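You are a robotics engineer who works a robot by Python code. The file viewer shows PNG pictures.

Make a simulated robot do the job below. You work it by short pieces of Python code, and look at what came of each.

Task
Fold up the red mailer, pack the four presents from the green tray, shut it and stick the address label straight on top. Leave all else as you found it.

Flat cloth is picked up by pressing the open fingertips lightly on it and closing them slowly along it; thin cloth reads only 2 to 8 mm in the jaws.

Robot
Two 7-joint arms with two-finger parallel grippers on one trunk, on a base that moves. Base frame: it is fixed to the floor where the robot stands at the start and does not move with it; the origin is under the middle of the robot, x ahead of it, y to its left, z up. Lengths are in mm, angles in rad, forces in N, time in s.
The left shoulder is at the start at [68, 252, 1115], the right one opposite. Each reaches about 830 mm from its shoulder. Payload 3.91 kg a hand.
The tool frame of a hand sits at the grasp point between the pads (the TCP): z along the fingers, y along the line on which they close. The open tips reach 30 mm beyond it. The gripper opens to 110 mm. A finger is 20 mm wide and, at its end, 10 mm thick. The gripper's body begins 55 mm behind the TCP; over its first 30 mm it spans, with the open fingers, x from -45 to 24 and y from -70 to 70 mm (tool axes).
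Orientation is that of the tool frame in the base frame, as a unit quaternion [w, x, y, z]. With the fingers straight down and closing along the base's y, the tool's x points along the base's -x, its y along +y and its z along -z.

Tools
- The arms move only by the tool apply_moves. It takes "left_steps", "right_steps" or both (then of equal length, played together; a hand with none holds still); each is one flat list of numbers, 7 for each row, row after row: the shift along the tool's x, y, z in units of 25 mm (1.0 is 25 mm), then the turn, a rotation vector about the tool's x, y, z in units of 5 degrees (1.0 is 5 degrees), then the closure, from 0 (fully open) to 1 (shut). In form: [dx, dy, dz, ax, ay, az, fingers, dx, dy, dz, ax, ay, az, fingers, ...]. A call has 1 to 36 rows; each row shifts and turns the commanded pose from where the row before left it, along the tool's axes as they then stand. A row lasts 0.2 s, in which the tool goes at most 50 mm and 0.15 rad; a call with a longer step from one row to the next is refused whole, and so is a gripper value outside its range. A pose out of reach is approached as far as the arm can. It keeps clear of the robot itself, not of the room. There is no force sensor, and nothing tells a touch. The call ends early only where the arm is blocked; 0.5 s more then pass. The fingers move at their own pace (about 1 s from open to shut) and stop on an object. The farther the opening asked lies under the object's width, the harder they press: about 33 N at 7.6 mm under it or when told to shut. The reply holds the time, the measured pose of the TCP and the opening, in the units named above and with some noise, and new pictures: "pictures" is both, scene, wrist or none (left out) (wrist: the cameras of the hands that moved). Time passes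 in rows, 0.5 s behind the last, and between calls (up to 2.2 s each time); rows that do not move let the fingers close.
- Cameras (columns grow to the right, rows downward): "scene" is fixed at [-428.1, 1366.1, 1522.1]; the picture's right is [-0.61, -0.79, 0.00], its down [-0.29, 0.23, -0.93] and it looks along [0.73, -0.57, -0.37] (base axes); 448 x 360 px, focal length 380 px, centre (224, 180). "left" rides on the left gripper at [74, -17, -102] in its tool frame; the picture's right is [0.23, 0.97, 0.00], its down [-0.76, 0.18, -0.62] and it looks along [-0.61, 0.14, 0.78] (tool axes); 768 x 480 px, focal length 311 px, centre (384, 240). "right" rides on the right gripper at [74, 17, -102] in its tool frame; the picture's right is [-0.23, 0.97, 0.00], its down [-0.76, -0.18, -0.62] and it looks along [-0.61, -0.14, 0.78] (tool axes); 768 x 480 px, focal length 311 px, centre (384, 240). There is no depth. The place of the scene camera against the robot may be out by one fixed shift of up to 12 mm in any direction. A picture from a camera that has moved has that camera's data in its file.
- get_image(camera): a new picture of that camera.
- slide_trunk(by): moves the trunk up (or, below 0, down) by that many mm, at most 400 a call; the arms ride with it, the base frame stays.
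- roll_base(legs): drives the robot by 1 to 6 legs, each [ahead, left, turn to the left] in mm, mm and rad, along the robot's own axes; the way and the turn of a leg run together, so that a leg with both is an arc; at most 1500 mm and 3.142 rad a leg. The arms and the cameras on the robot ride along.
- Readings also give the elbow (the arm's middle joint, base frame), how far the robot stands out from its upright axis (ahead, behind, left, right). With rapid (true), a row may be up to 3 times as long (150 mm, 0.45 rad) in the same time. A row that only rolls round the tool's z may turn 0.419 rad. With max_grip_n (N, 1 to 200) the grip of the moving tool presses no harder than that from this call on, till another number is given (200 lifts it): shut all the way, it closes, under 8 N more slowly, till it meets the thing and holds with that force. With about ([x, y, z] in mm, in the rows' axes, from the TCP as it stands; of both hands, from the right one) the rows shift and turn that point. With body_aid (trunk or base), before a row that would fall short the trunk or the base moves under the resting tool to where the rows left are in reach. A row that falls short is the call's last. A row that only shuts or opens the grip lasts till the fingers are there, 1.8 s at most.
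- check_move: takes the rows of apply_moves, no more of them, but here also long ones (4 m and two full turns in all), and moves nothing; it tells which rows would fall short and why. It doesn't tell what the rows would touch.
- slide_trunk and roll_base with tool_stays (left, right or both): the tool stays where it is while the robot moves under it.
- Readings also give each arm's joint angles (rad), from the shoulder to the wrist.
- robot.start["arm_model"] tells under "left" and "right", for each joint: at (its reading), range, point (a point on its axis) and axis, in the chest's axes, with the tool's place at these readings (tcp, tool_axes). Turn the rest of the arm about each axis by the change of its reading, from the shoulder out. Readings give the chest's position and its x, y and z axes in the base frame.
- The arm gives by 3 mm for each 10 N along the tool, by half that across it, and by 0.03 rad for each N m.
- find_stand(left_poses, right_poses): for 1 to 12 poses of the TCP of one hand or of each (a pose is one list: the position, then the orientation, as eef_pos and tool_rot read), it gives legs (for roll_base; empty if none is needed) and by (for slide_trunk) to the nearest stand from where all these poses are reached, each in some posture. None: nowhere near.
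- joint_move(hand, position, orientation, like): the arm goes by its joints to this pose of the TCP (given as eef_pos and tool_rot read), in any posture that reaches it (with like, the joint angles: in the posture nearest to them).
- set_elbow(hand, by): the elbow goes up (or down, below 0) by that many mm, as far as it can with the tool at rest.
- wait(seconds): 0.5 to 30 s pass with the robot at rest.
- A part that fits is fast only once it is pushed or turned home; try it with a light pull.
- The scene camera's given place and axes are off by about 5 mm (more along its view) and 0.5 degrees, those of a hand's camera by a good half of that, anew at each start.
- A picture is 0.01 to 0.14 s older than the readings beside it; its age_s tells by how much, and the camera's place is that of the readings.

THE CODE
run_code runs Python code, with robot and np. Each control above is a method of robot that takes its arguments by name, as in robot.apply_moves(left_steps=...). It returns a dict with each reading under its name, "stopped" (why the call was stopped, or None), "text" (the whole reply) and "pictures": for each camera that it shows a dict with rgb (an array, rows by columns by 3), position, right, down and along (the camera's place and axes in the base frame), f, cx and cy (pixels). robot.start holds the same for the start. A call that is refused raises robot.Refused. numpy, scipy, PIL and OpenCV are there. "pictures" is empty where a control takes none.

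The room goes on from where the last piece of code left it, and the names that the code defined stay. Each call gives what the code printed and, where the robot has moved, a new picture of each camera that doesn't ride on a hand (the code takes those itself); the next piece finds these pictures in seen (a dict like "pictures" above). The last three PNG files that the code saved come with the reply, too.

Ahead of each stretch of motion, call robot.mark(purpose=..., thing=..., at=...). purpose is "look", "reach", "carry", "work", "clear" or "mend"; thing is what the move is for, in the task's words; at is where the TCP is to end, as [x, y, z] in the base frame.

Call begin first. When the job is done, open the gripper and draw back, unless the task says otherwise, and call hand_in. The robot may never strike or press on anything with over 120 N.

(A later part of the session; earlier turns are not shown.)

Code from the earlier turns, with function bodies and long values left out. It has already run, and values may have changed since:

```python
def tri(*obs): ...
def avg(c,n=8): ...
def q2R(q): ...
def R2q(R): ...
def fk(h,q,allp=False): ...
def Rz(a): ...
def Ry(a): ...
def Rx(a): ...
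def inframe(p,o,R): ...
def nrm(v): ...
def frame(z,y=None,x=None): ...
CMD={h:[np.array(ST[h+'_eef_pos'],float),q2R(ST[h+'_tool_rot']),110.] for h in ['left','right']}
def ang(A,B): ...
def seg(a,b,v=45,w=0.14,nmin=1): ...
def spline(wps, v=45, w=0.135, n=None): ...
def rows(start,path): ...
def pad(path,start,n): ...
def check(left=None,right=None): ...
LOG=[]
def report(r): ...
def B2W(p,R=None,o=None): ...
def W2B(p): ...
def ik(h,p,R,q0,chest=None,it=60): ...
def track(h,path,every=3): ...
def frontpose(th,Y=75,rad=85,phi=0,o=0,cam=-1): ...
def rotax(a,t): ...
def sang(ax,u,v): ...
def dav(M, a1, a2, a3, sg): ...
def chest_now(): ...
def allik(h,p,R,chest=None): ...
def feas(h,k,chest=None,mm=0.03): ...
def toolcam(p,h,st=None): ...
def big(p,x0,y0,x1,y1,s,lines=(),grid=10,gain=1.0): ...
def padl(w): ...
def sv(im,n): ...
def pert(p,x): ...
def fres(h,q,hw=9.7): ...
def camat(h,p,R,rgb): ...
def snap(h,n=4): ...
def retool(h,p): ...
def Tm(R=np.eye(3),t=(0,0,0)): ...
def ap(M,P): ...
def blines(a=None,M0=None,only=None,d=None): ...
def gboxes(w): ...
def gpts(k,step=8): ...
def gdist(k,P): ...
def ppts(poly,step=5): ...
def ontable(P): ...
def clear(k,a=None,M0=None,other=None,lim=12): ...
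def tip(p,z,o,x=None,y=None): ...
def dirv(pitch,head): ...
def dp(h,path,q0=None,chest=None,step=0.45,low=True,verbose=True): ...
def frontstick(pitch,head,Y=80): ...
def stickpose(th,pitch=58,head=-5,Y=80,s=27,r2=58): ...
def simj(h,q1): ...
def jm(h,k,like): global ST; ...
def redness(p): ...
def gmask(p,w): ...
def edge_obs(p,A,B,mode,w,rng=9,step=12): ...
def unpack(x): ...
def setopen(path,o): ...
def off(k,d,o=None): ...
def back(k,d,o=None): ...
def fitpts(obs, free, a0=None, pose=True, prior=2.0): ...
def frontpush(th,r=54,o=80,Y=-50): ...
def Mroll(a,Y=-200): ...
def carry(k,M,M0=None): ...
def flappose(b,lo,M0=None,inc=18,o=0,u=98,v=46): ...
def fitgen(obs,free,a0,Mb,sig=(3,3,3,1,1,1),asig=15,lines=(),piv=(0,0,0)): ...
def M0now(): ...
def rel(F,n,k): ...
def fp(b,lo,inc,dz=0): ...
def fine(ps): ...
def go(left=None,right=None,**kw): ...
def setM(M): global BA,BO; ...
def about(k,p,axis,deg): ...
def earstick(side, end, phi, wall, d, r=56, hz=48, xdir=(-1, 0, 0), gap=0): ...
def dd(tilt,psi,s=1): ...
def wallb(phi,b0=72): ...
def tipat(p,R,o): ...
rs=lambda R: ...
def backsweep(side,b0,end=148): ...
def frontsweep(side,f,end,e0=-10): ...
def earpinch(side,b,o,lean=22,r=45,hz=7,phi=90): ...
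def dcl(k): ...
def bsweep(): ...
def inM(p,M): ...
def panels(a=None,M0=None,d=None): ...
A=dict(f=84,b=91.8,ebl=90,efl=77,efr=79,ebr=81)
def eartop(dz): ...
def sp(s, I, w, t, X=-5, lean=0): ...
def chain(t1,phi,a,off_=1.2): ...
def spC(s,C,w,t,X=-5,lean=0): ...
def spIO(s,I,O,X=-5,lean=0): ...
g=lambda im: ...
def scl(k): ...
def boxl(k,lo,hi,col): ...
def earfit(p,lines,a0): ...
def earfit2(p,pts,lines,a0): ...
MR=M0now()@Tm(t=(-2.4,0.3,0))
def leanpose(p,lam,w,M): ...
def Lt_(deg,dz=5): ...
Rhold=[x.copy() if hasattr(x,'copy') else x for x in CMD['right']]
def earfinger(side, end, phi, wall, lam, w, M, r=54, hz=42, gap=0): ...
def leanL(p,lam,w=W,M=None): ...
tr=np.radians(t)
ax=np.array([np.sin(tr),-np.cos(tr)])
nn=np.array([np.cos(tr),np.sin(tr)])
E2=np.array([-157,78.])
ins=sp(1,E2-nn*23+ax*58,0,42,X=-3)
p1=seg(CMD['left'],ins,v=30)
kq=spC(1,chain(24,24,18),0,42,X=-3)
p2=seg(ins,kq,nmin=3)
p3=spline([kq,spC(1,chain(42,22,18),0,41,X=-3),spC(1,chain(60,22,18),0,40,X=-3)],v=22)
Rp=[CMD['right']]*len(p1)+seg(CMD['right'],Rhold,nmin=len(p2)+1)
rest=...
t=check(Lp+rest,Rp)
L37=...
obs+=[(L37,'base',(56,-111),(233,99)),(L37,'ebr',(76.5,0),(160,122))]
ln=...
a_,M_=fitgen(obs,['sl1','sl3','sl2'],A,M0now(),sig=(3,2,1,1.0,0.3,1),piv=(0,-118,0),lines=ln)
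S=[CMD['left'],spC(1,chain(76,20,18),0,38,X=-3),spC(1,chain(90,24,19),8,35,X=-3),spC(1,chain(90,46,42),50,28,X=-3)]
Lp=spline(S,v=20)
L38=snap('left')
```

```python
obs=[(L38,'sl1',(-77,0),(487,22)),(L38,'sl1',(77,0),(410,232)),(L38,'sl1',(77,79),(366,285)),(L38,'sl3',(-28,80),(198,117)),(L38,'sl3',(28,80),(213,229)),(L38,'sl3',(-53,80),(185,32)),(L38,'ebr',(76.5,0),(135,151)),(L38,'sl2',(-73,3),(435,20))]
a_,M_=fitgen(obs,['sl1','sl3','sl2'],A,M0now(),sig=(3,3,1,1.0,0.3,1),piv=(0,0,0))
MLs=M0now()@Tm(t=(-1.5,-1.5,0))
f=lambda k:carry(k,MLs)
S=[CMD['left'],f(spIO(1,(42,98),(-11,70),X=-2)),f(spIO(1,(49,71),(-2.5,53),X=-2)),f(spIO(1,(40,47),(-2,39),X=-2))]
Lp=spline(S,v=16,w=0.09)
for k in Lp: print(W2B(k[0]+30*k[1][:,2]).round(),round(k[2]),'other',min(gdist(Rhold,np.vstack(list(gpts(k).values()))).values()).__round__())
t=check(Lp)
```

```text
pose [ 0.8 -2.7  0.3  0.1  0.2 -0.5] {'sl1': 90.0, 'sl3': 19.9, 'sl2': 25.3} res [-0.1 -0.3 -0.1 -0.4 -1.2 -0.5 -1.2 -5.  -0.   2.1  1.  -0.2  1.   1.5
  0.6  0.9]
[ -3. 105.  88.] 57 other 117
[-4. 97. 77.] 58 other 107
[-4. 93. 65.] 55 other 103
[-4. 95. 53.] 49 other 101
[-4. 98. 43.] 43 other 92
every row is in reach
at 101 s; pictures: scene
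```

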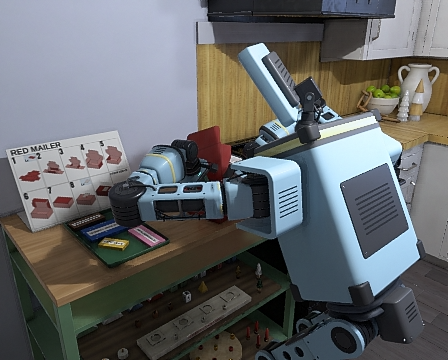

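```python
for k,o in zip(Lp,(57.5,57.5,54,49,43)): k[2]=o
robot.mark(purpose='work',thing='red mailer: left side wall',at=[float(x) for x in Lp[-1][0]])
go(Lp)
A.update(sl1=90,sl2=68,sl3=68)
L39=snap('left');R39=snap('right')
sv(big(L39,0,0,768,480,1.6,lines=blines(A,MLs),grid=50,gain=1.2),'a');sv(big(L39,0,0,768,480,1.6,grid=50,gain=1.5),'b');sv(big(R39,0,0,768,480,1.2,lines=blines(A,MR),grid=50,gain=1.4),'c')
```

```text
left [612.6 628.4 928.6] err [ 1.8 -1.   4.4] rot err [ 0.6  0.  -0.2] open 43.2 q [ 1.96  0.69 -1.44  2.02  1.52 -1.48  1.58] elbow [483.0, 945.5, 1086.4]
right [675.6 421.4 885.5] err [-0.1  0.7  7.9] rot err [-0.1  0.2  0. ] open 2.8 q [ 2.39  0.46 -2.11  1.98  1.29 -0.99  1.36] elbow [550.8, 128.1, 1197.1]
t 102.8 chest [215.4, 489.6, 1123.6] stopped None
>> left joints allow a turn about the tool's z of: [4.538, -1.396]
at 103 s; pictures: scene, a.png, b.png, c.png
```

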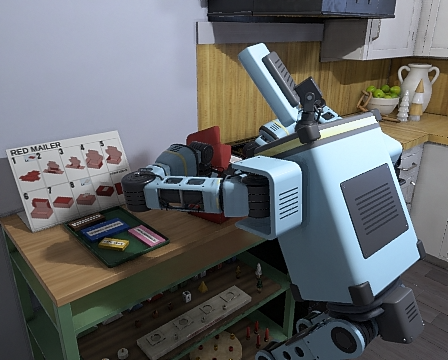

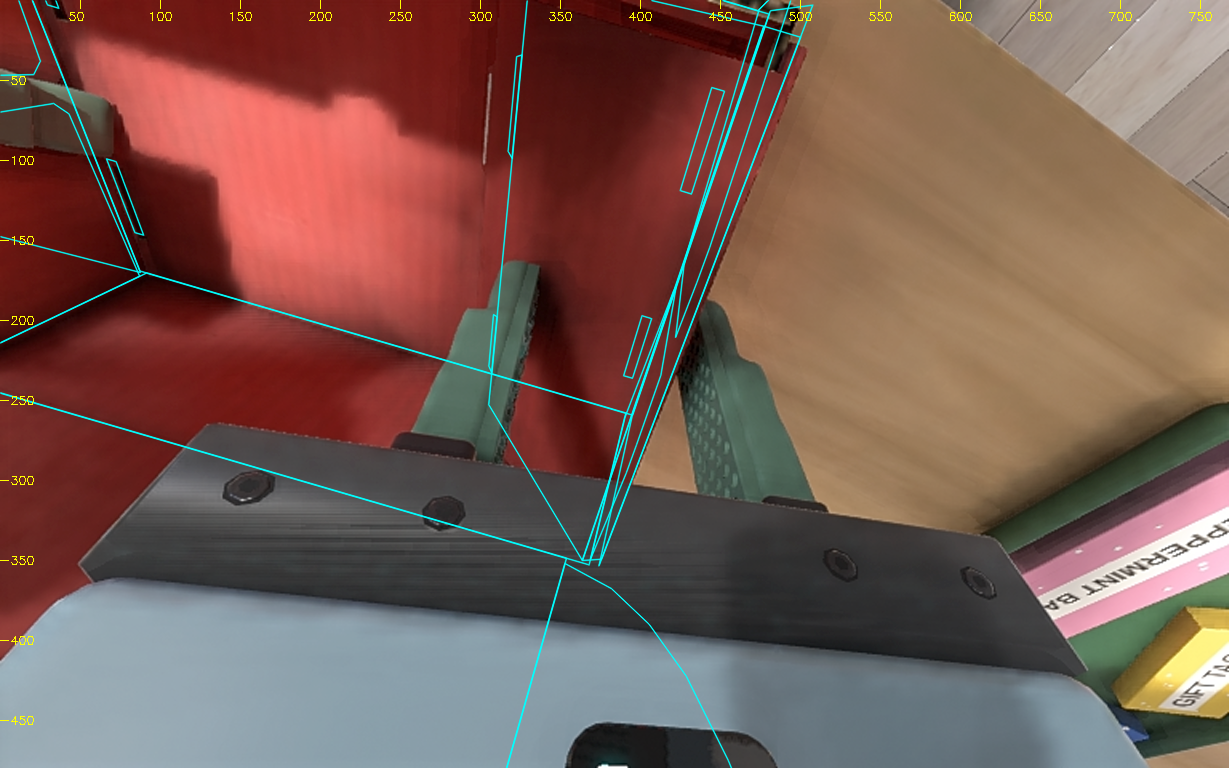

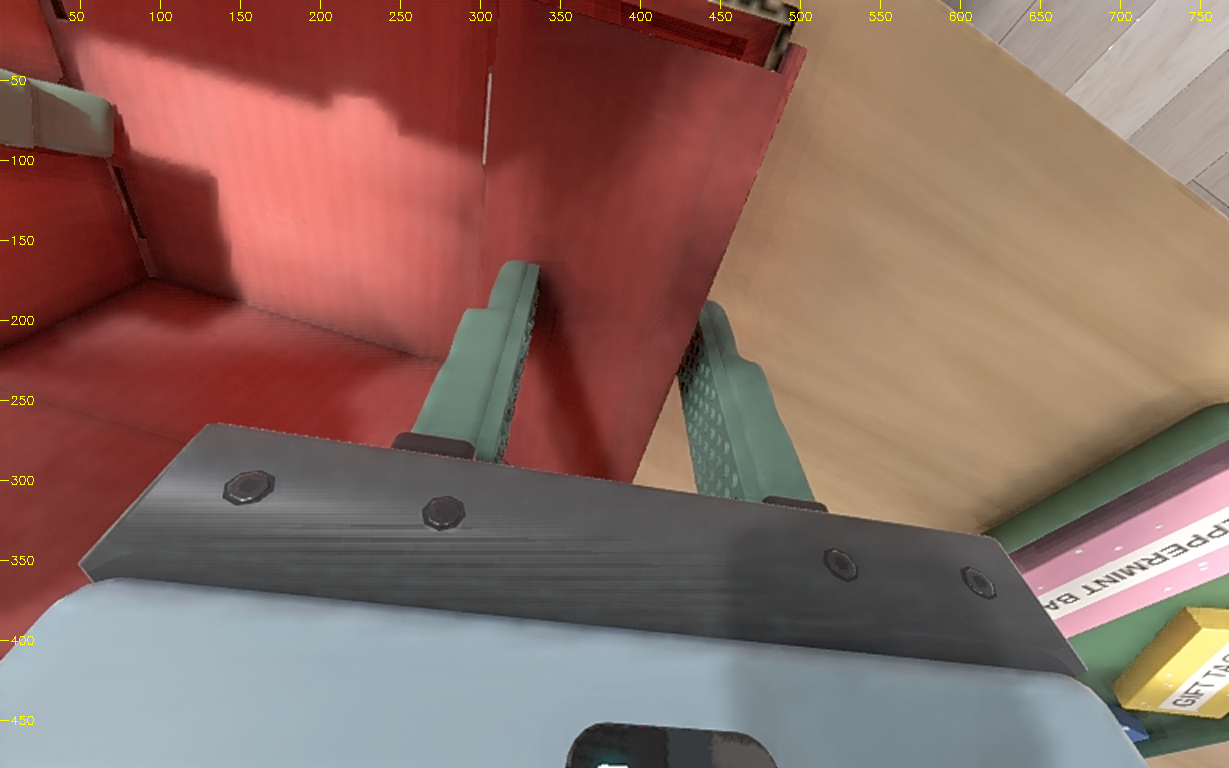

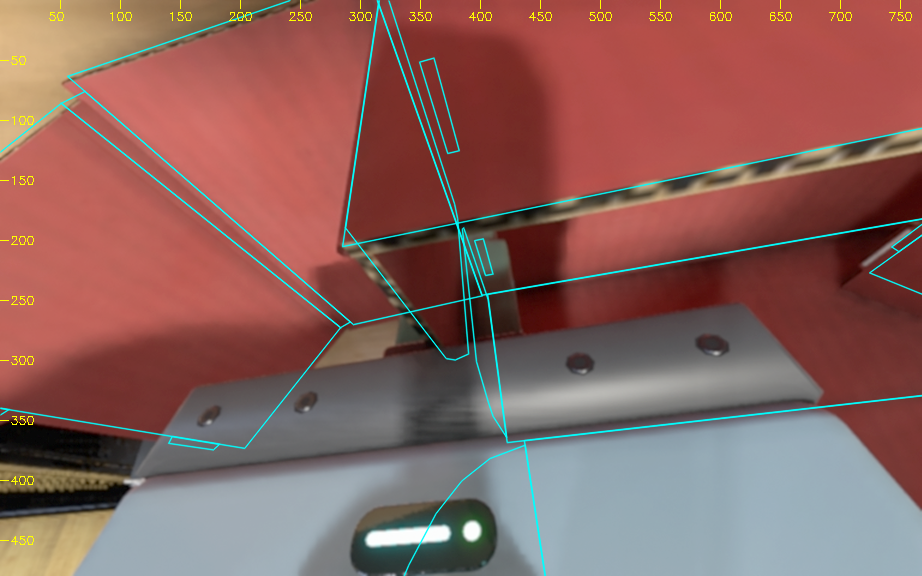

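```python
sv(big(L39,280,0,540,130,4.5,grid=10,gain=1.8),'b')
obs=[(L39,'sl1',(-77,79),(503,30)),(L39,'sl3',(-73,0),(486,44)),(L39,'sl3',(-28,80),(302,103)),(L39,'sl3',(-53,80),(306,44)),(L39,'base',(76.2,-115),(93,173)),(L39,'base',(56,-111),(89,150))]
ln=[(L39,'base',(76.2,-100),(76.2,100),(270,222)),(L39,'sl3',(-73,0),(-70.5,77),(335,0)),(L39,'sl1',(-70,79),(70,79),(395,300)),(L39,'b',(78.8,-100),(78.8,100),(110,275))]
a_,M_=fitgen(obs,['sl1','sl3','sl2','b'],A,M0now(),sig=(3,3,1,1.0,0.3,1.5),piv=(0,0,0),lines=ln)
sv(big(L39,0,0,768,480,1.6,lines=blines(a_,M_),grid=50,gain=1.5),'a')
o,_=panels(a_,np.eye(4))
for n in ('sl1','sl2','sl3'): print(n,[(round(118.2-p[1],1),round(p[2],1)) for p in o[n][1:3]])
kk=[L39['tcp'],L39['R'],43.2];Mi=np.linalg.inv(M_)
for sgn in (-1,1):
    p=ap(Mi,kk[0]+kk[1]@np.array([0,sgn*21.6,30]));print('pad tip X,u,Z',round(p[0],1),round(118.2-p[1],1),round(p[2],1))
```

```text
pose [ 1.7  0.7 -1.4 -1.1  0.1 -0.8] {'sl1': 92.0, 'sl3': 89.6, 'sl2': 37.1, 'b': 91.3} res [ 1.5 -0.6 -1.5  0.4 -0.3  2.5  0.3 -0.5 -0.   0.3 -0.1 -0.7 -2.5 -1.
 -0.1 -0. ]
sl1 [(np.float64(-0.0), np.float64(0.0)), (np.float64(2.7), np.float64(79.0))]
sl2 [(np.float64(2.7), np.float64(79.0)), (np.float64(6.8), np.float64(84.0))]
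sl3 [(np.float64(6.8), np.float64(84.0)), (np.float64(66.9), np.float64(35.8))]
pad tip X,u,Z -3.9 43.8 53.5
pad tip X,u,Z -4.4 1.2 46.5
at 103 s; pictures: b.png, a.png
```

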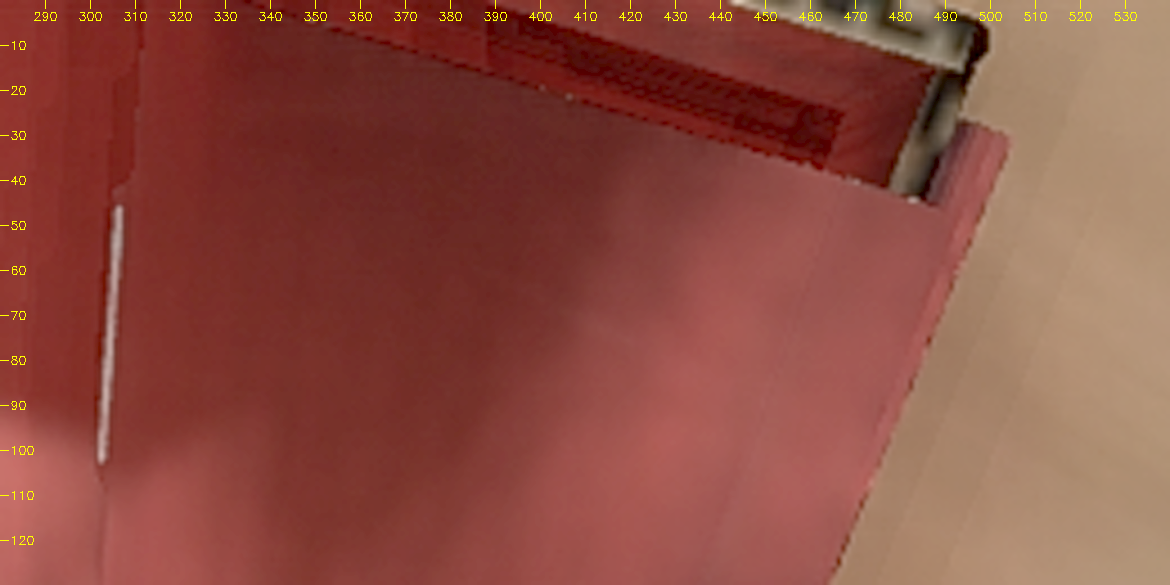

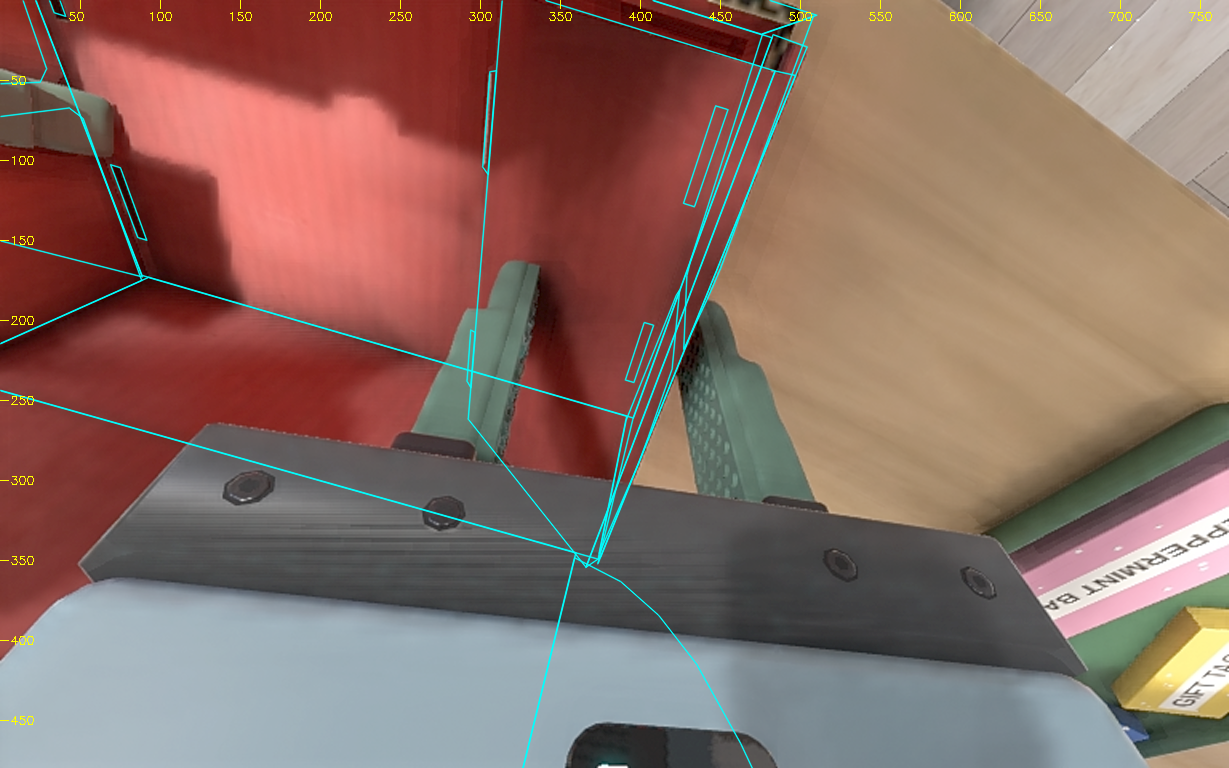

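```python
f=lambda k:carry(k,MLs@Tm(t=(2,0,0)))
S=[CMD['left'],f(spIO(1,(26,35),(-2.3,32),X=-2)),f(spIO(1,(15,27),(-2.5,26.3),X=-2)),f(spIO(1,(7,25),(-2.5,25),X=-2))]
Lp=spline(S,v=7,w=0.05)
kS=f(sp(1,(2.3,25),0,0,X=-2))
Lp+=[kS,kS]
for k in Lp: print(W2B(k[0]+30*k[1][:,2]).round(1),round(k[2],1))
robot.mark(purpose='work',thing='red mailer: left side wall',at=[float(x) for x in Lp[-1][0]])
r=go(Lp)
print(r['text'][:300])
A.update(sl1=90,sl2=90,sl3=90)
L40=snap('left');R40=snap('right')
sv(big(L40,0,0,768,480,1.6,grid=50,gain=1.5),'b');sv(big(R40,0,0,768,480,1.2,lines=blines(A,MR),grid=50,gain=1.4),'c')
```

```text
[ -2.2 101.8  37.5] 34.7
[ -1.4 105.8  32.2] 26.5
[ -1.5 109.8  27.1] 18.7
[ -1.5 114.5  25. ] 9.5
[ -1.5 114.4  25. ] 0
[ -1.5 114.4  25. ] 0
left [610.7 634.  918.7] err [ 1.4 -6.6 12. ] rot err [-1.6 -0.8 -0.5] open 21.6 q [ 1.99  0.62 -1.49  1.98  1.52 -1.6   1.6 ] elbow [496.1, 924.7, 1092.2]
right [675.7 421.1 885.5] err [0.  0.4 7.9] rot err [-0.1  0.2 -0.1] open 2.8 q [ 2.39  0.46 -2.11  1.97  1.29 -0.99  1.36] elbow [553.7, 130.1, 1196.3]
t 104.1 chest [213.7, 488.4, 1123.6] stopped None
>> left joints allow a turn about the tool's z of: [4.538, -1.396]
clock: 104.1
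left_eef_pos: [610.7, 634.0, 918.7]
left_tool_rot: [0.005, -0.15, 0.988, -0.015]
left_opening: 21.6
left_joint angles: [1.986, 0.623, -1.487, 1.976, 1.515, -1.597, 1.595]
left_elbow: [496.1, 924.7, 1092.2]
right_eef_pos: [675.7, 421.1, 885.5]
right_tool_rot: [0.182, -0.151, 0.971, 0.028
at 104 s; pictures: scene, b.png, c.png
```

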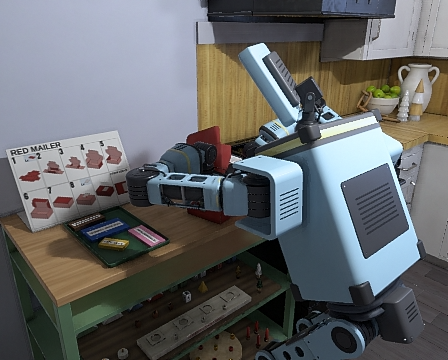

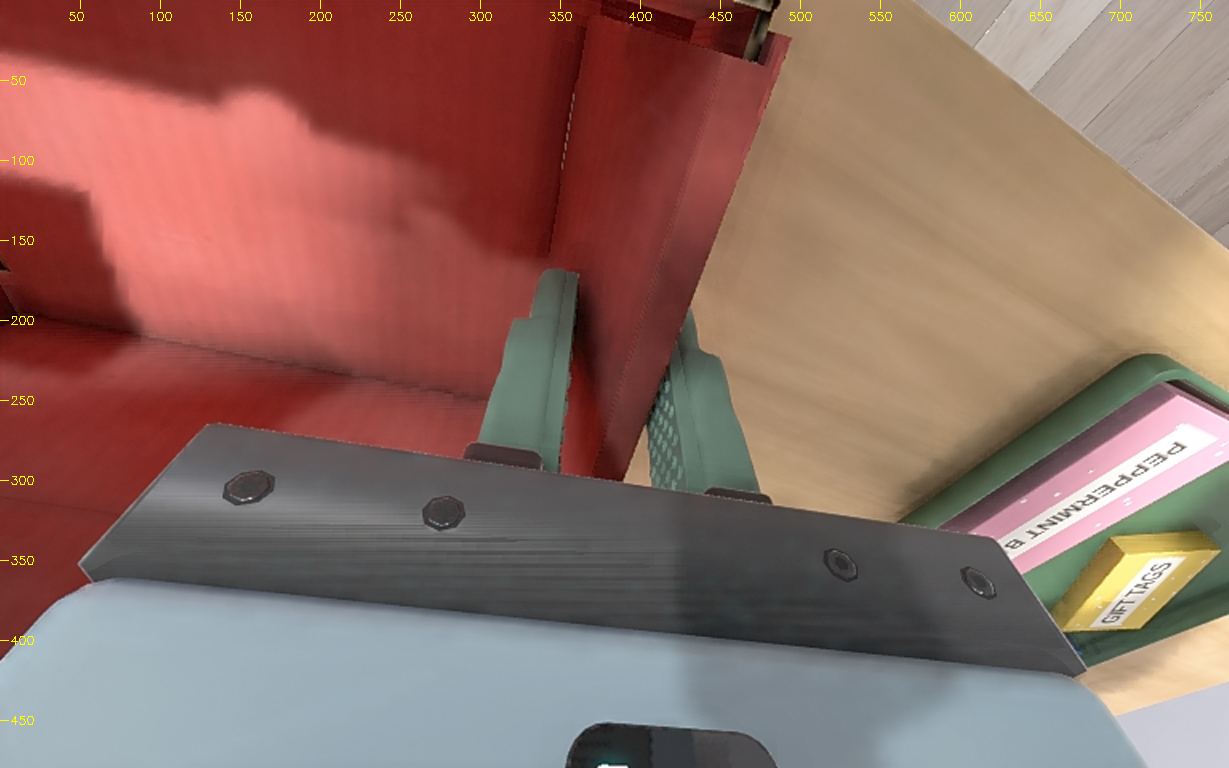

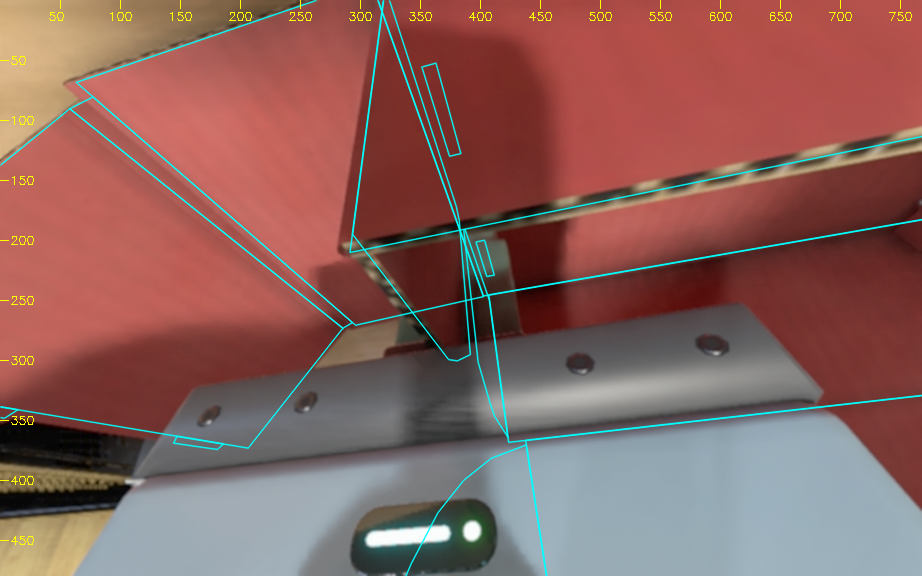

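```python
k1=f(sp(1,(21,36),23,0,X=-2));k2=f(sp(1,(31,39),33,0,X=-2))
cl=[f(sp(1,(w-2.3,39.5),w,0,X=-2)) for w in (27,21,15,9.5)]
kS=f(sp(1,(2.3,39.5),0,0,X=-2))
Lp=[k1,k2,k2]+cl+[kS,kS]
for k in Lp: print(W2B(k[0]+30*k[1][:,2]).round(1),round(k[2],1))
robot.mark(purpose='mend',thing='red mailer: left side wall',at=[float(x) for x in Lp[-1][0]])
r=go(Lp)
L41=snap('left');R41=snap('right')
sv(big(L41,0,0,768,480,1.6,grid=50,gain=1.5),'b');sv(big(R41,0,0,768,480,1.2,lines=blines(A,MR),grid=50,gain=1.4),'c')
```

```text
[ -1.5 107.2  36. ] 23
[ -1.5 102.2  39. ] 33
[ -1.5 102.2  39. ] 33
[ -1.5 105.5  39.5] 27
[ -1.5 108.5  39.5] 21
[ -1.5 111.5  39.5] 15
[ -1.5 114.2  39.5] 9.5
[ -1.5 114.4  39.5] 0
[ -1.5 114.4  39.5] 0
left [611.1 637.4 922. ] err [ 1.8 -3.2  0.8] rot err [-1.  -0.7 -0.3] open 16.4 q [ 2.01  0.62 -1.5   1.98  1.53 -1.6   1.6 ] elbow [497.4, 926.9, 1096.2]
right [676.5 420.1 885.4] err [ 0.8 -0.6  7.8] rot err [ 0.1  0.4 -0.1] open 2.8 q [ 2.4   0.47 -2.11  1.98  1.3  -0.99  1.35] elbow [553.4, 126.7, 1195.9]
t 106.4 chest [215.5, 489.6, 1122.0] stopped None
>> left joints allow a turn about the tool's z of: [4.538, -1.396]
at 106 s; pictures: scene, b.png, c.png
```

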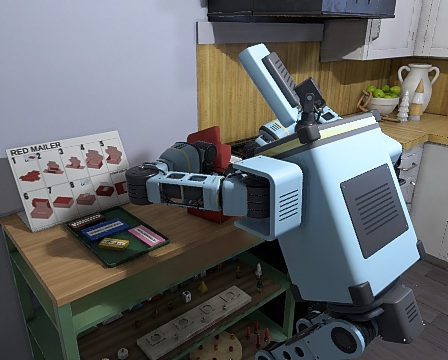

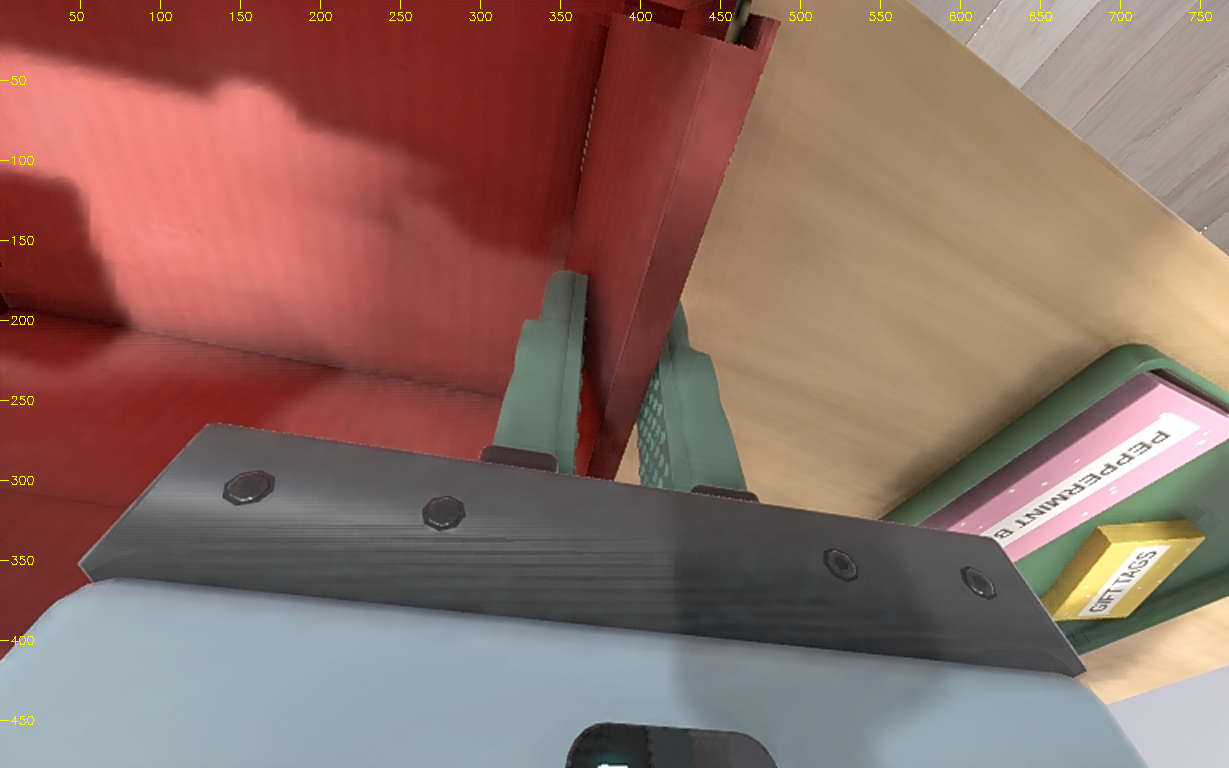

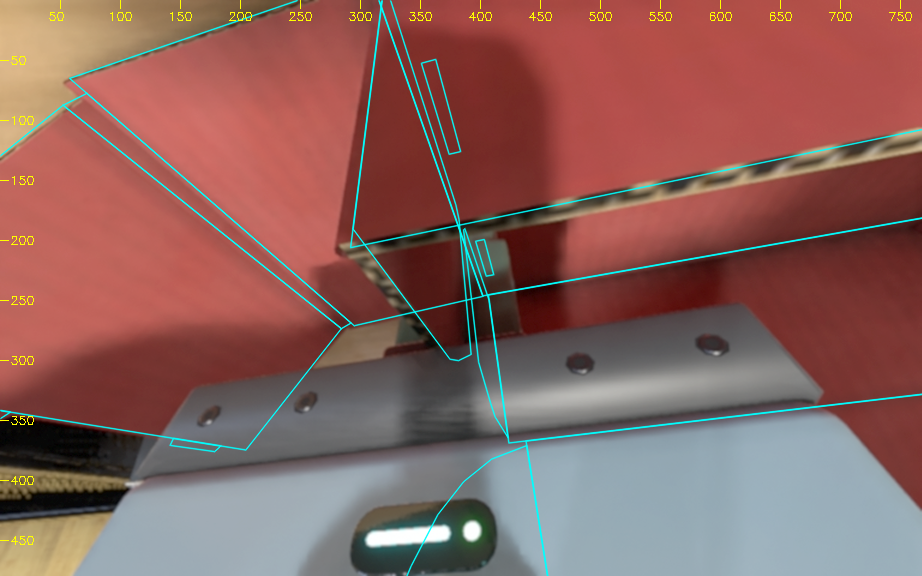

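```python
L41=snap('left',8)
sv(big(L41,330,0,510,180,6.5,grid=10,gain=2.0),'b')
sv(big(L40,330,0,510,180,6.5,grid=10,gain=2.0),'a')
```

```text
at 106 s; pictures: b.png, a.png
```

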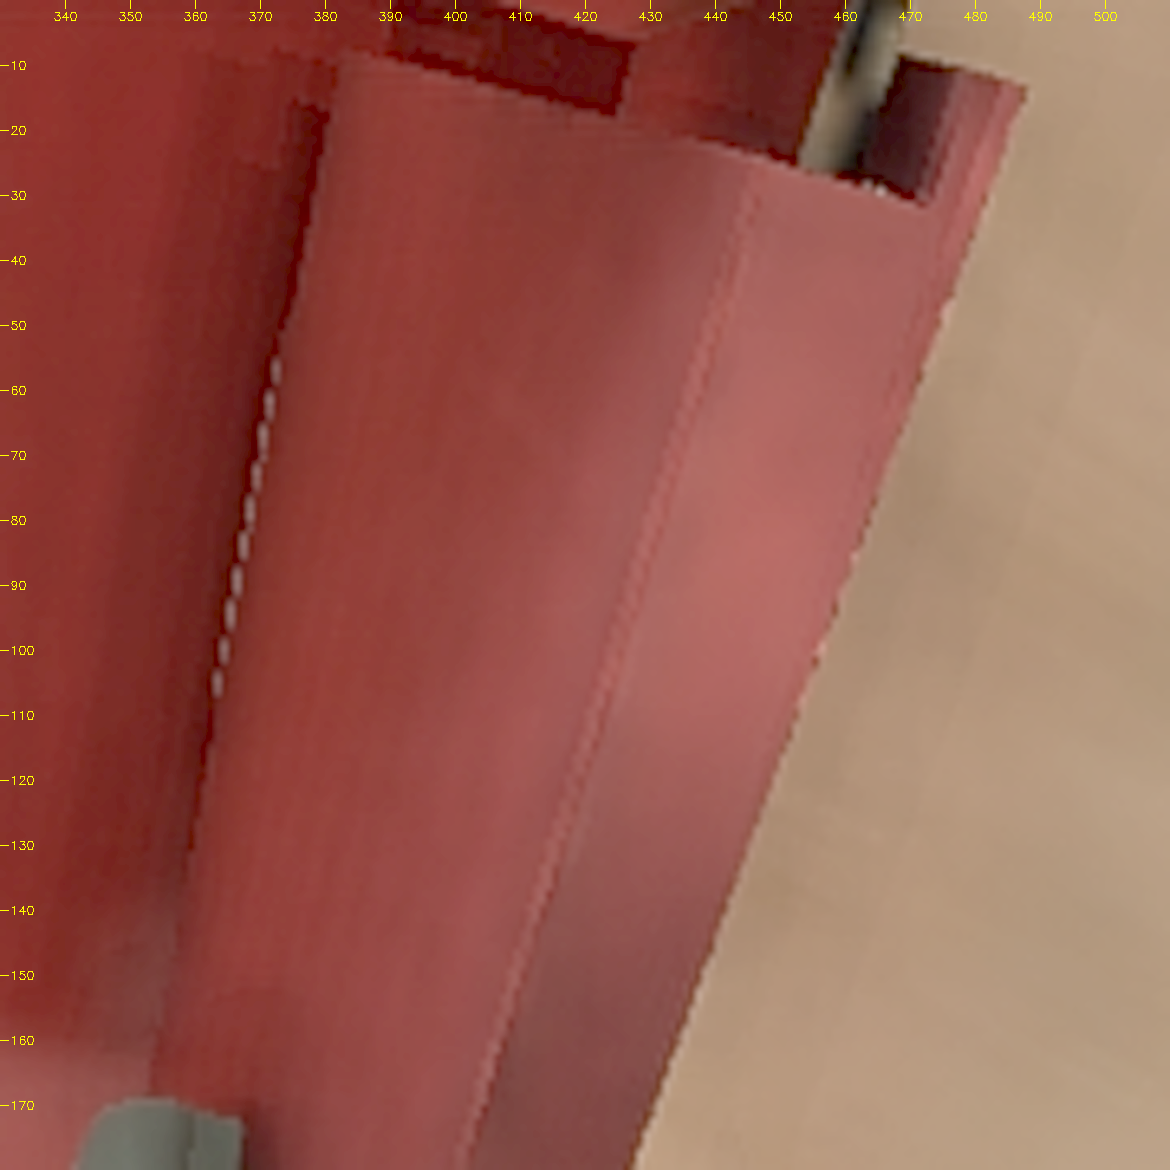

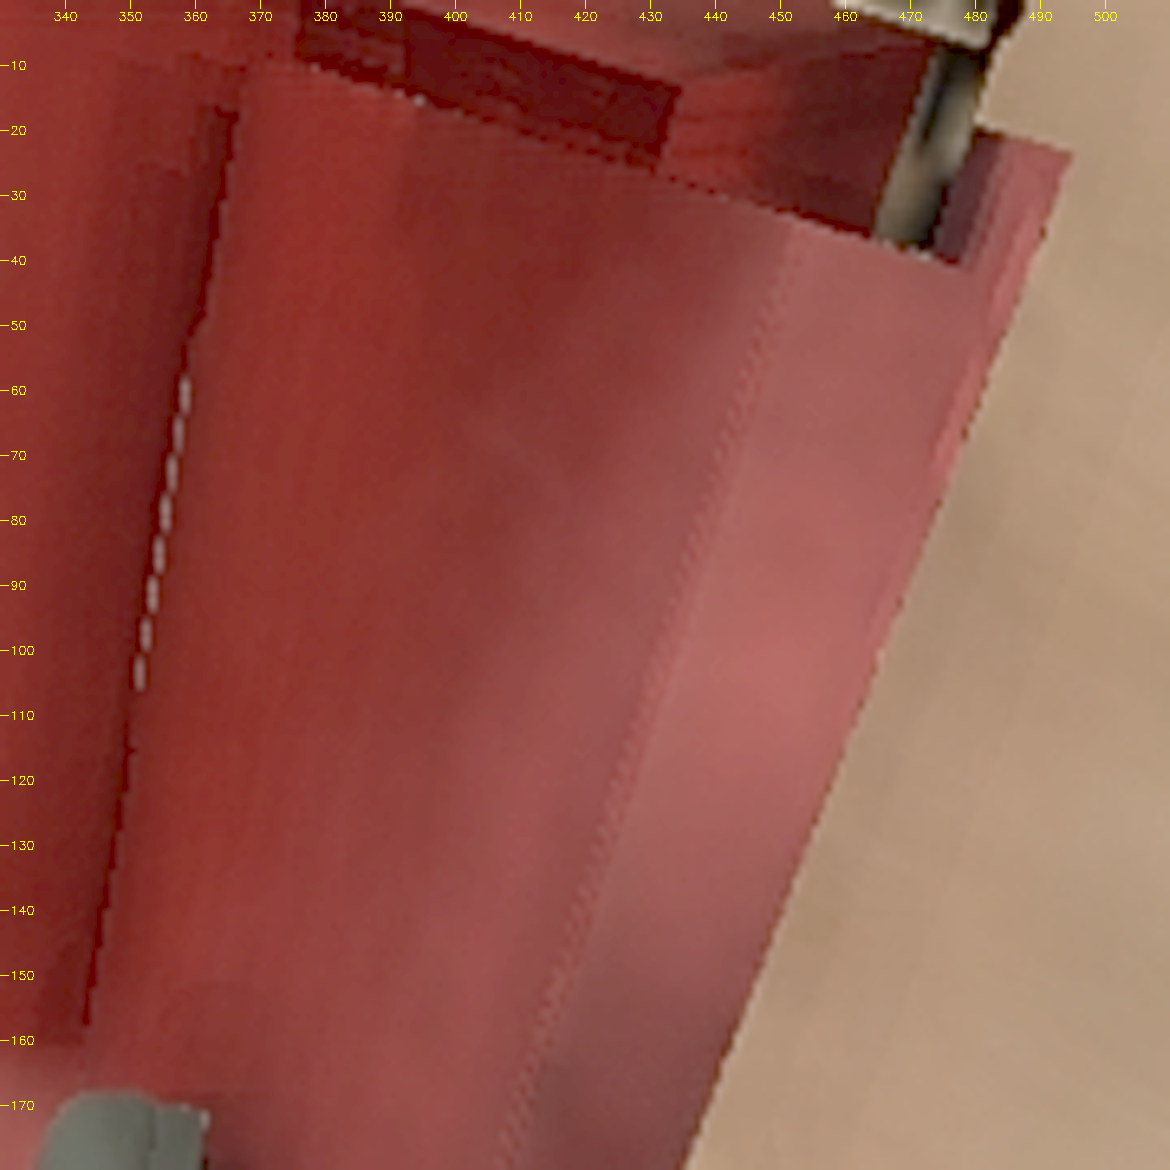

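```python
def fitwall(p,pts,lns,M,free=('sl1','sl2','sl3'),a0=None):
    a_,M_=fitgen(pts,list(free),dict(A,sl1=90,sl2=80,sl3=85) if a0 is None else a0,M,sig=(3,3,1,1.0,0.3,1.5),lines=lns,piv=(0,118,0))
    o,_=panels(a_,np.eye(4))
    print([(float(round(118.2-o[n][2][1],1)),float(round(o[n][2][2],1))) for n in ('sl1','sl2','sl3','tabl0')])
    Mi=np.linalg.inv(M_);return a_,M_
for p,pts,lns,w in ((L41,[('sl1',(-77,79),(482,11)),('sl2',(-73,6.5),(448,24)),('sl3',(-70.5,77),(382,8)),('sl3',(-52,78.5),(372,55)),('sl3',(-29,78.5),(363,107))],[('sl3',(-70,77),(70,77),(354,160)),('sl2',(-70,6.5),(70,6.5),(403,175)),('base',(76.2,-100),(76.2,100),(100,206)),('base',(76.2,-100),(76.2,100),(300,245))],16.4),
  (L40,[('sl1',(-77,79),(489,21)),('sl2',(-73,6.5),(453,34)),('sl3',(-70.5,77),(368,8)),('sl3',(-52,78.5),(358.5,57)),('sl3',(-29,78.5),(351,106))],[('sl3',(-70,77),(70,77),(343.5,157)),('sl2',(-70,6.5),(70,6.5),(409,175)),('base',(76.2,-100),(76.2,100),(100,213)),('base',(76.2,-100),(76.2,100),(300,251))],21.6)):
    a_,M_=fitwall(p,[(p,)+x for x in pts],[(p,)+x for x in lns],M0now()@Tm(t=(2,0,0)))
    Mi=np.linalg.inv(M_)
    for sgn in (-1,1):
        q=ap(Mi,p['tcp']+p['R']@np.array([0,sgn*w/2,30]));print('pad tip X,u,Z',round(q[0],1),round(118.2-q[1],1),round(q[2],1))
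    if w<20: a41,M41=a_,M_
sv(big(L41,330,0,510,180,6.5,lines=blines(a41,M41),grid=10,gain=2.0),'b')
```

```text
pose [ 0.7  0.1  0.   1.2 -0.2 -0.3] {'sl1': 89.3, 'sl2': 82.7, 'sl3': 84.1} res [-1.6  0.5  0.6  0.3  0.1 -1.6  0.5 -0.3  0.2 -1.5 -0.2  0.5 -0.5 -0.9]
[(-0.9, 79.0), (5.5, 79.9), (24.0, 5.1), (24.7, 2.2)]
pad tip X,u,Z -2.6 15.4 41.9
pad tip X,u,Z -2.6 -1.0 41.3
pose [ 0.9  0.1 -0.1  0.2 -0.1 -0.5] {'sl1': 91.2, 'sl2': 85.9, 'sl3': 74.2} res [-1.6  0.2  0.8  0.   0.  -1.6  0.6 -0.8 -0.3  2.4  0.1  0.4 -0.1 -0.3]
[(1.6, 79.0), (8.1, 79.3), (32.8, 6.4), (33.8, 3.5)]
pad tip X,u,Z -3.8 21.4 37.6
pad tip X,u,Z -3.8 -0.2 36.8
at 106 s; pictures: b.png
```

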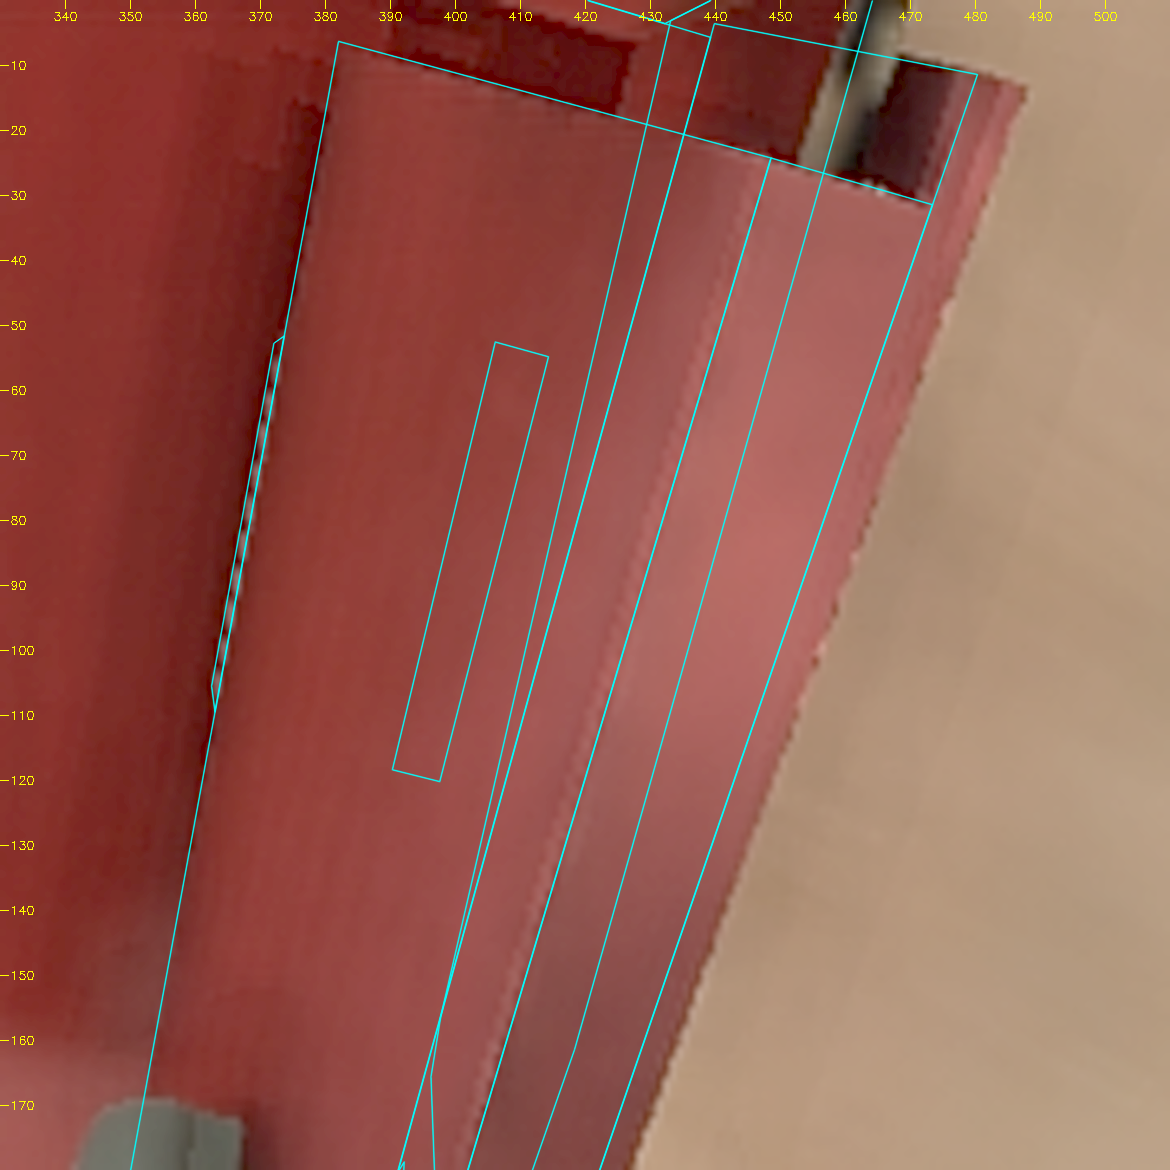

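```python
g_=lambda w,Z,uo=-2.3:f(sp(1,(w+uo,Z),w,0,X=-2))
Lp=[g_(28,39.5),g_(32.5,30),g_(37,21),g_(41.5,11),g_(41.5,11)]+[g_(w,11.5) for w in (34,27,21,15,9.5)]
kS=f(sp(1,(3.0,11.5),0,0,X=-2));Lp+=[kS,kS]
for k in Lp: print(W2B(k[0]+30*k[1][:,2]).round(1),round(k[2],1))
robot.mark(purpose='work',thing='red mailer: left side wall',at=[float(x) for x in Lp[-1][0]])
r=go(Lp)
L42=snap('left',6);R42=snap('right')
sv(big(L42,0,0,768,480,1.6,grid=50,gain=1.5),'b');sv(big(L42,330,0,530,200,5.5,grid=10,gain=2.0),'a')
```

```text
[ -1.5 105.   39.5] 28
[ -1.5 102.8  30. ] 32.5
[ -1.5 100.5  21. ] 37
[-1.5 98.2 11. ] 41.5
[-1.5 98.2 11. ] 41.5
[ -1.5 102.   11.5] 34
[ -1.5 105.5  11.5] 27
[ -1.5 108.5  11.5] 21
[ -1.5 111.5  11.5] 15
[ -1.5 114.2  11.5] 9.5
[ -1.5 113.7  11.5] 0
[ -1.5 113.7  11.5] 0
left [608.7 639.3 893.4] err [-0.8 -0.6  0.2] rot err [ 0.1  0.  -0.2] open 8.5 q [ 1.96  0.62 -1.53  1.97  1.48 -1.58  1.6 ] elbow [498.2, 928.2, 1080.8]
right [676.6 420.3 885.3] err [ 0.9 -0.4  7.7] rot err [0.1 0.3 0.1] open 2.8 q [ 2.4   0.47 -2.11  1.98  1.29 -0.99  1.35] elbow [551.8, 127.1, 1197.6]
t 109.3 chest [215.6, 490.0, 1122.0] stopped None
>> left joints allow a turn about the tool's z of: [4.538, -1.396]
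at 109 s; pictures: scene, b.png, a.png
```

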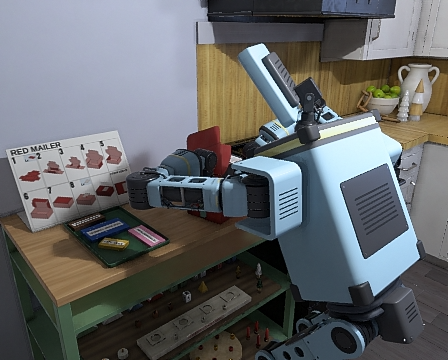

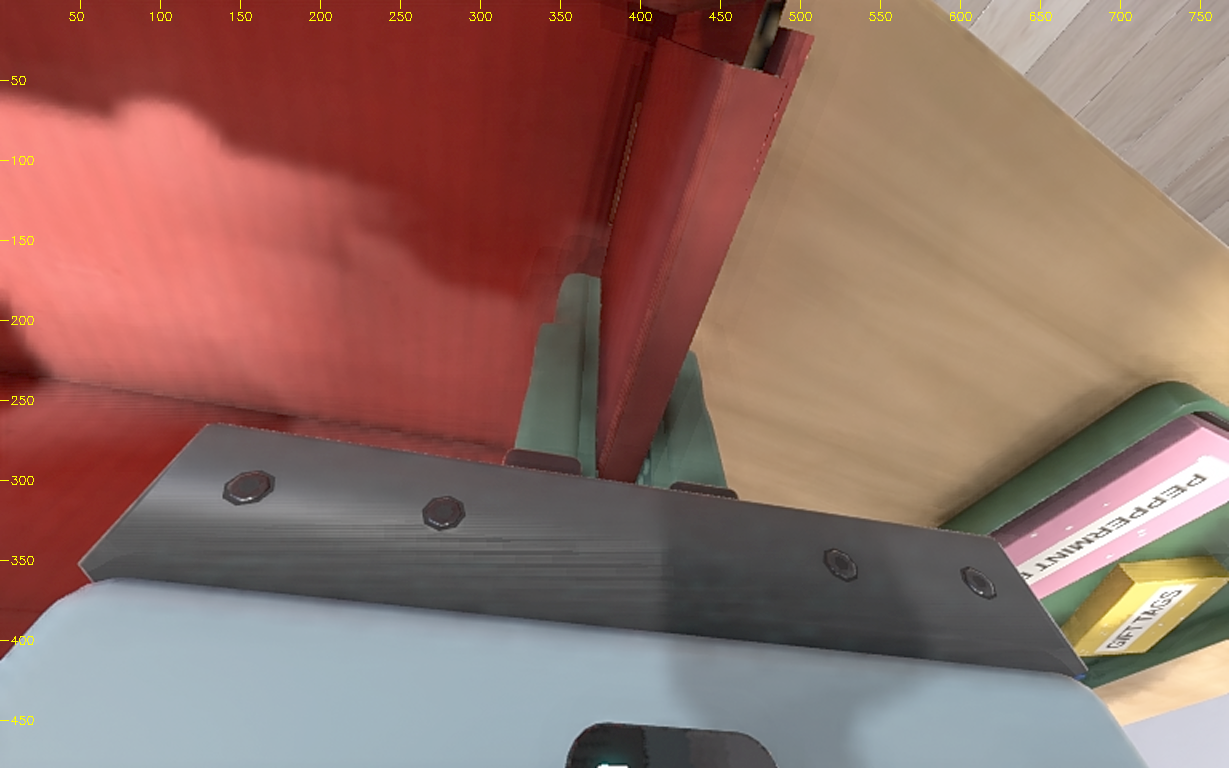

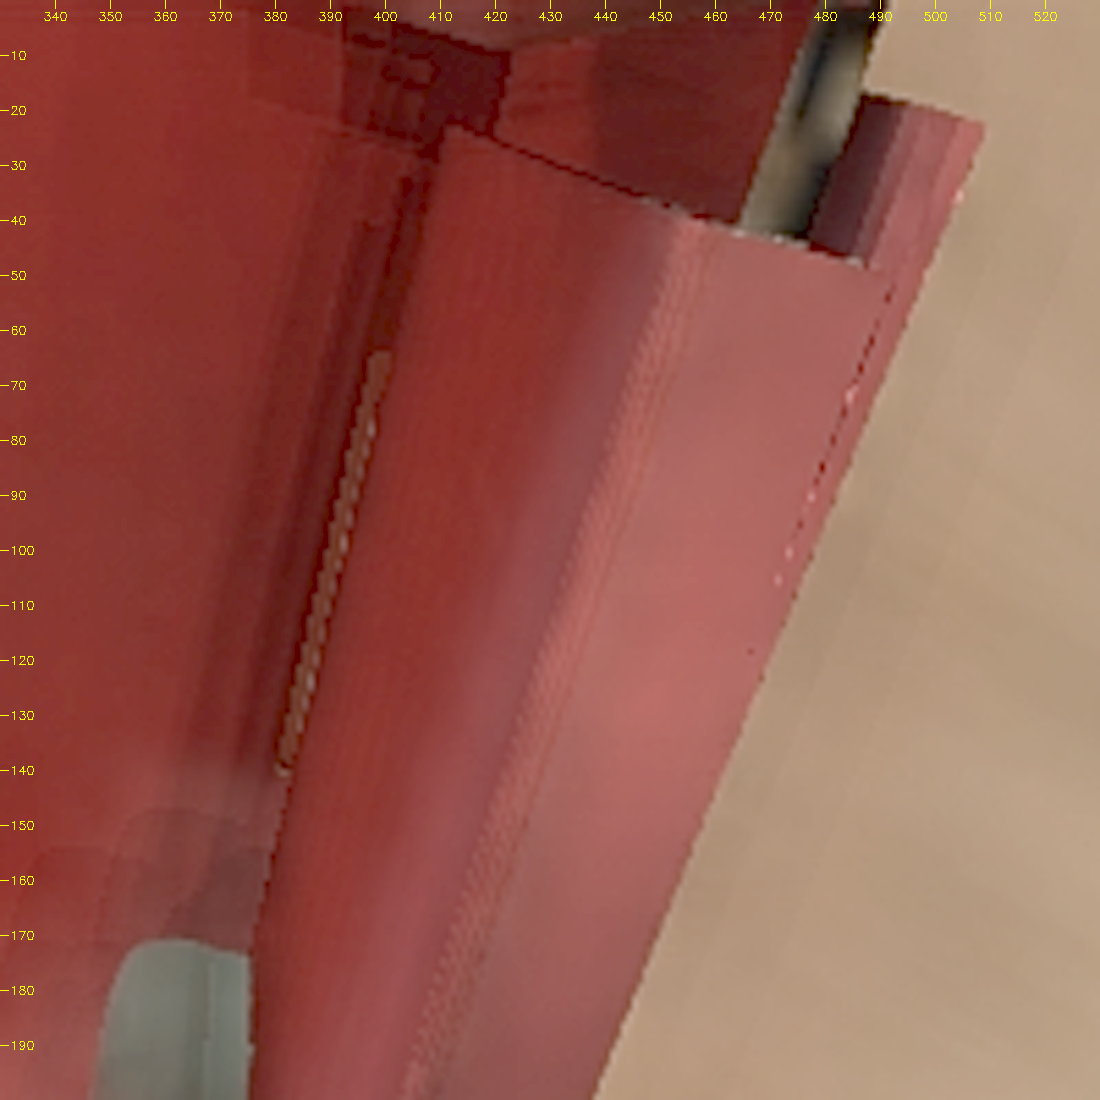

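```python
print(LOG[-1])
p=L42
pts=[('sl1',(-77,79),(501,20)),('sl2',(-73,6.5),(457,39)),('sl2',(-73,0),(489,48)),('sl3',(-70.5,77),(412,22)),('base',(-56,109),(397,64)),('base',(-25,109),(380,139))]
lns=[('sl3',(-70,77),(70,77),(376,172)),('sl2',(-70,6.5),(70,6.5),(409,195)),('base',(76.2,-100),(76.2,100),(30,236)),('base',(76.2,-100),(76.2,100),(200,262))]
a42,M42=fitwall(p,[(p,)+x for x in pts],[(p,)+x for x in lns],M0now()@Tm(t=(2,0,0)),a0=dict(A,sl1=90,sl2=80,sl3=100))
sv(big(L42,330,0,530,200,5.5,lines=blines(a42,M42),grid=10,gain=2.0),'a');sv(big(L42,370,50,420,150,11,grid=10,gain=2.5),'b')
```

```text
clock: 109.3
left_eef_pos: [608.7, 639.3, 893.4]
left_tool_rot: [0.0, -0.153, 0.988, 0.001]
left_opening: 8.5
left_joint angles: [1.963, 0.62, -1.531, 1.972, 1.478, -1.585, 1.602]
left_elbow: [498.2, 928.2, 1080.8]
right_eef_pos: [676.6, 420.3, 885.3]
right_tool_rot: [0.182, -0.152, 0.971, 0.03]
right_opening: 2.8
right_joint angles: [2.395, 0.466, -2.11, 1.977, 1.293, -0.988, 1.353]
right_elbow: [551.8, 127.1, 1197.6]
left joints allow a turn about the tool's z of: [4.538, -1.396]
trunk travel left (down, up): [-379.0, 135.0]
robot x, y, heading: [163.0, 488.1, 0.054]
stands out: [532.0, 300.0, 483.0, 452.0]
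chest position: [215.6, 490.0, 1122.0]
chest axes: [[0.8752, 0.0484, -0.4814], [-0.0552, 0.9985, 0.0], [0.4806, 0.0266, 0.8765]]
pose [ 0.2 -1.3 -0.2  0.7 -0.2  0. ] {'sl1': 89.8, 'sl2': 73.8, 'sl3': 105.1} res [-0.4 -0.   0.2  0.6  0.9  0.1 -0.3 -0.3  0.2 -0.7  0.3 -0.7  0.5 -1.2
  0.  -1. ]
[(-0.4, 79.0), (5.9, 80.8), (7.6, 3.9), (7.7, 0.9)]
at 109 s; pictures: a.png, b.png
```

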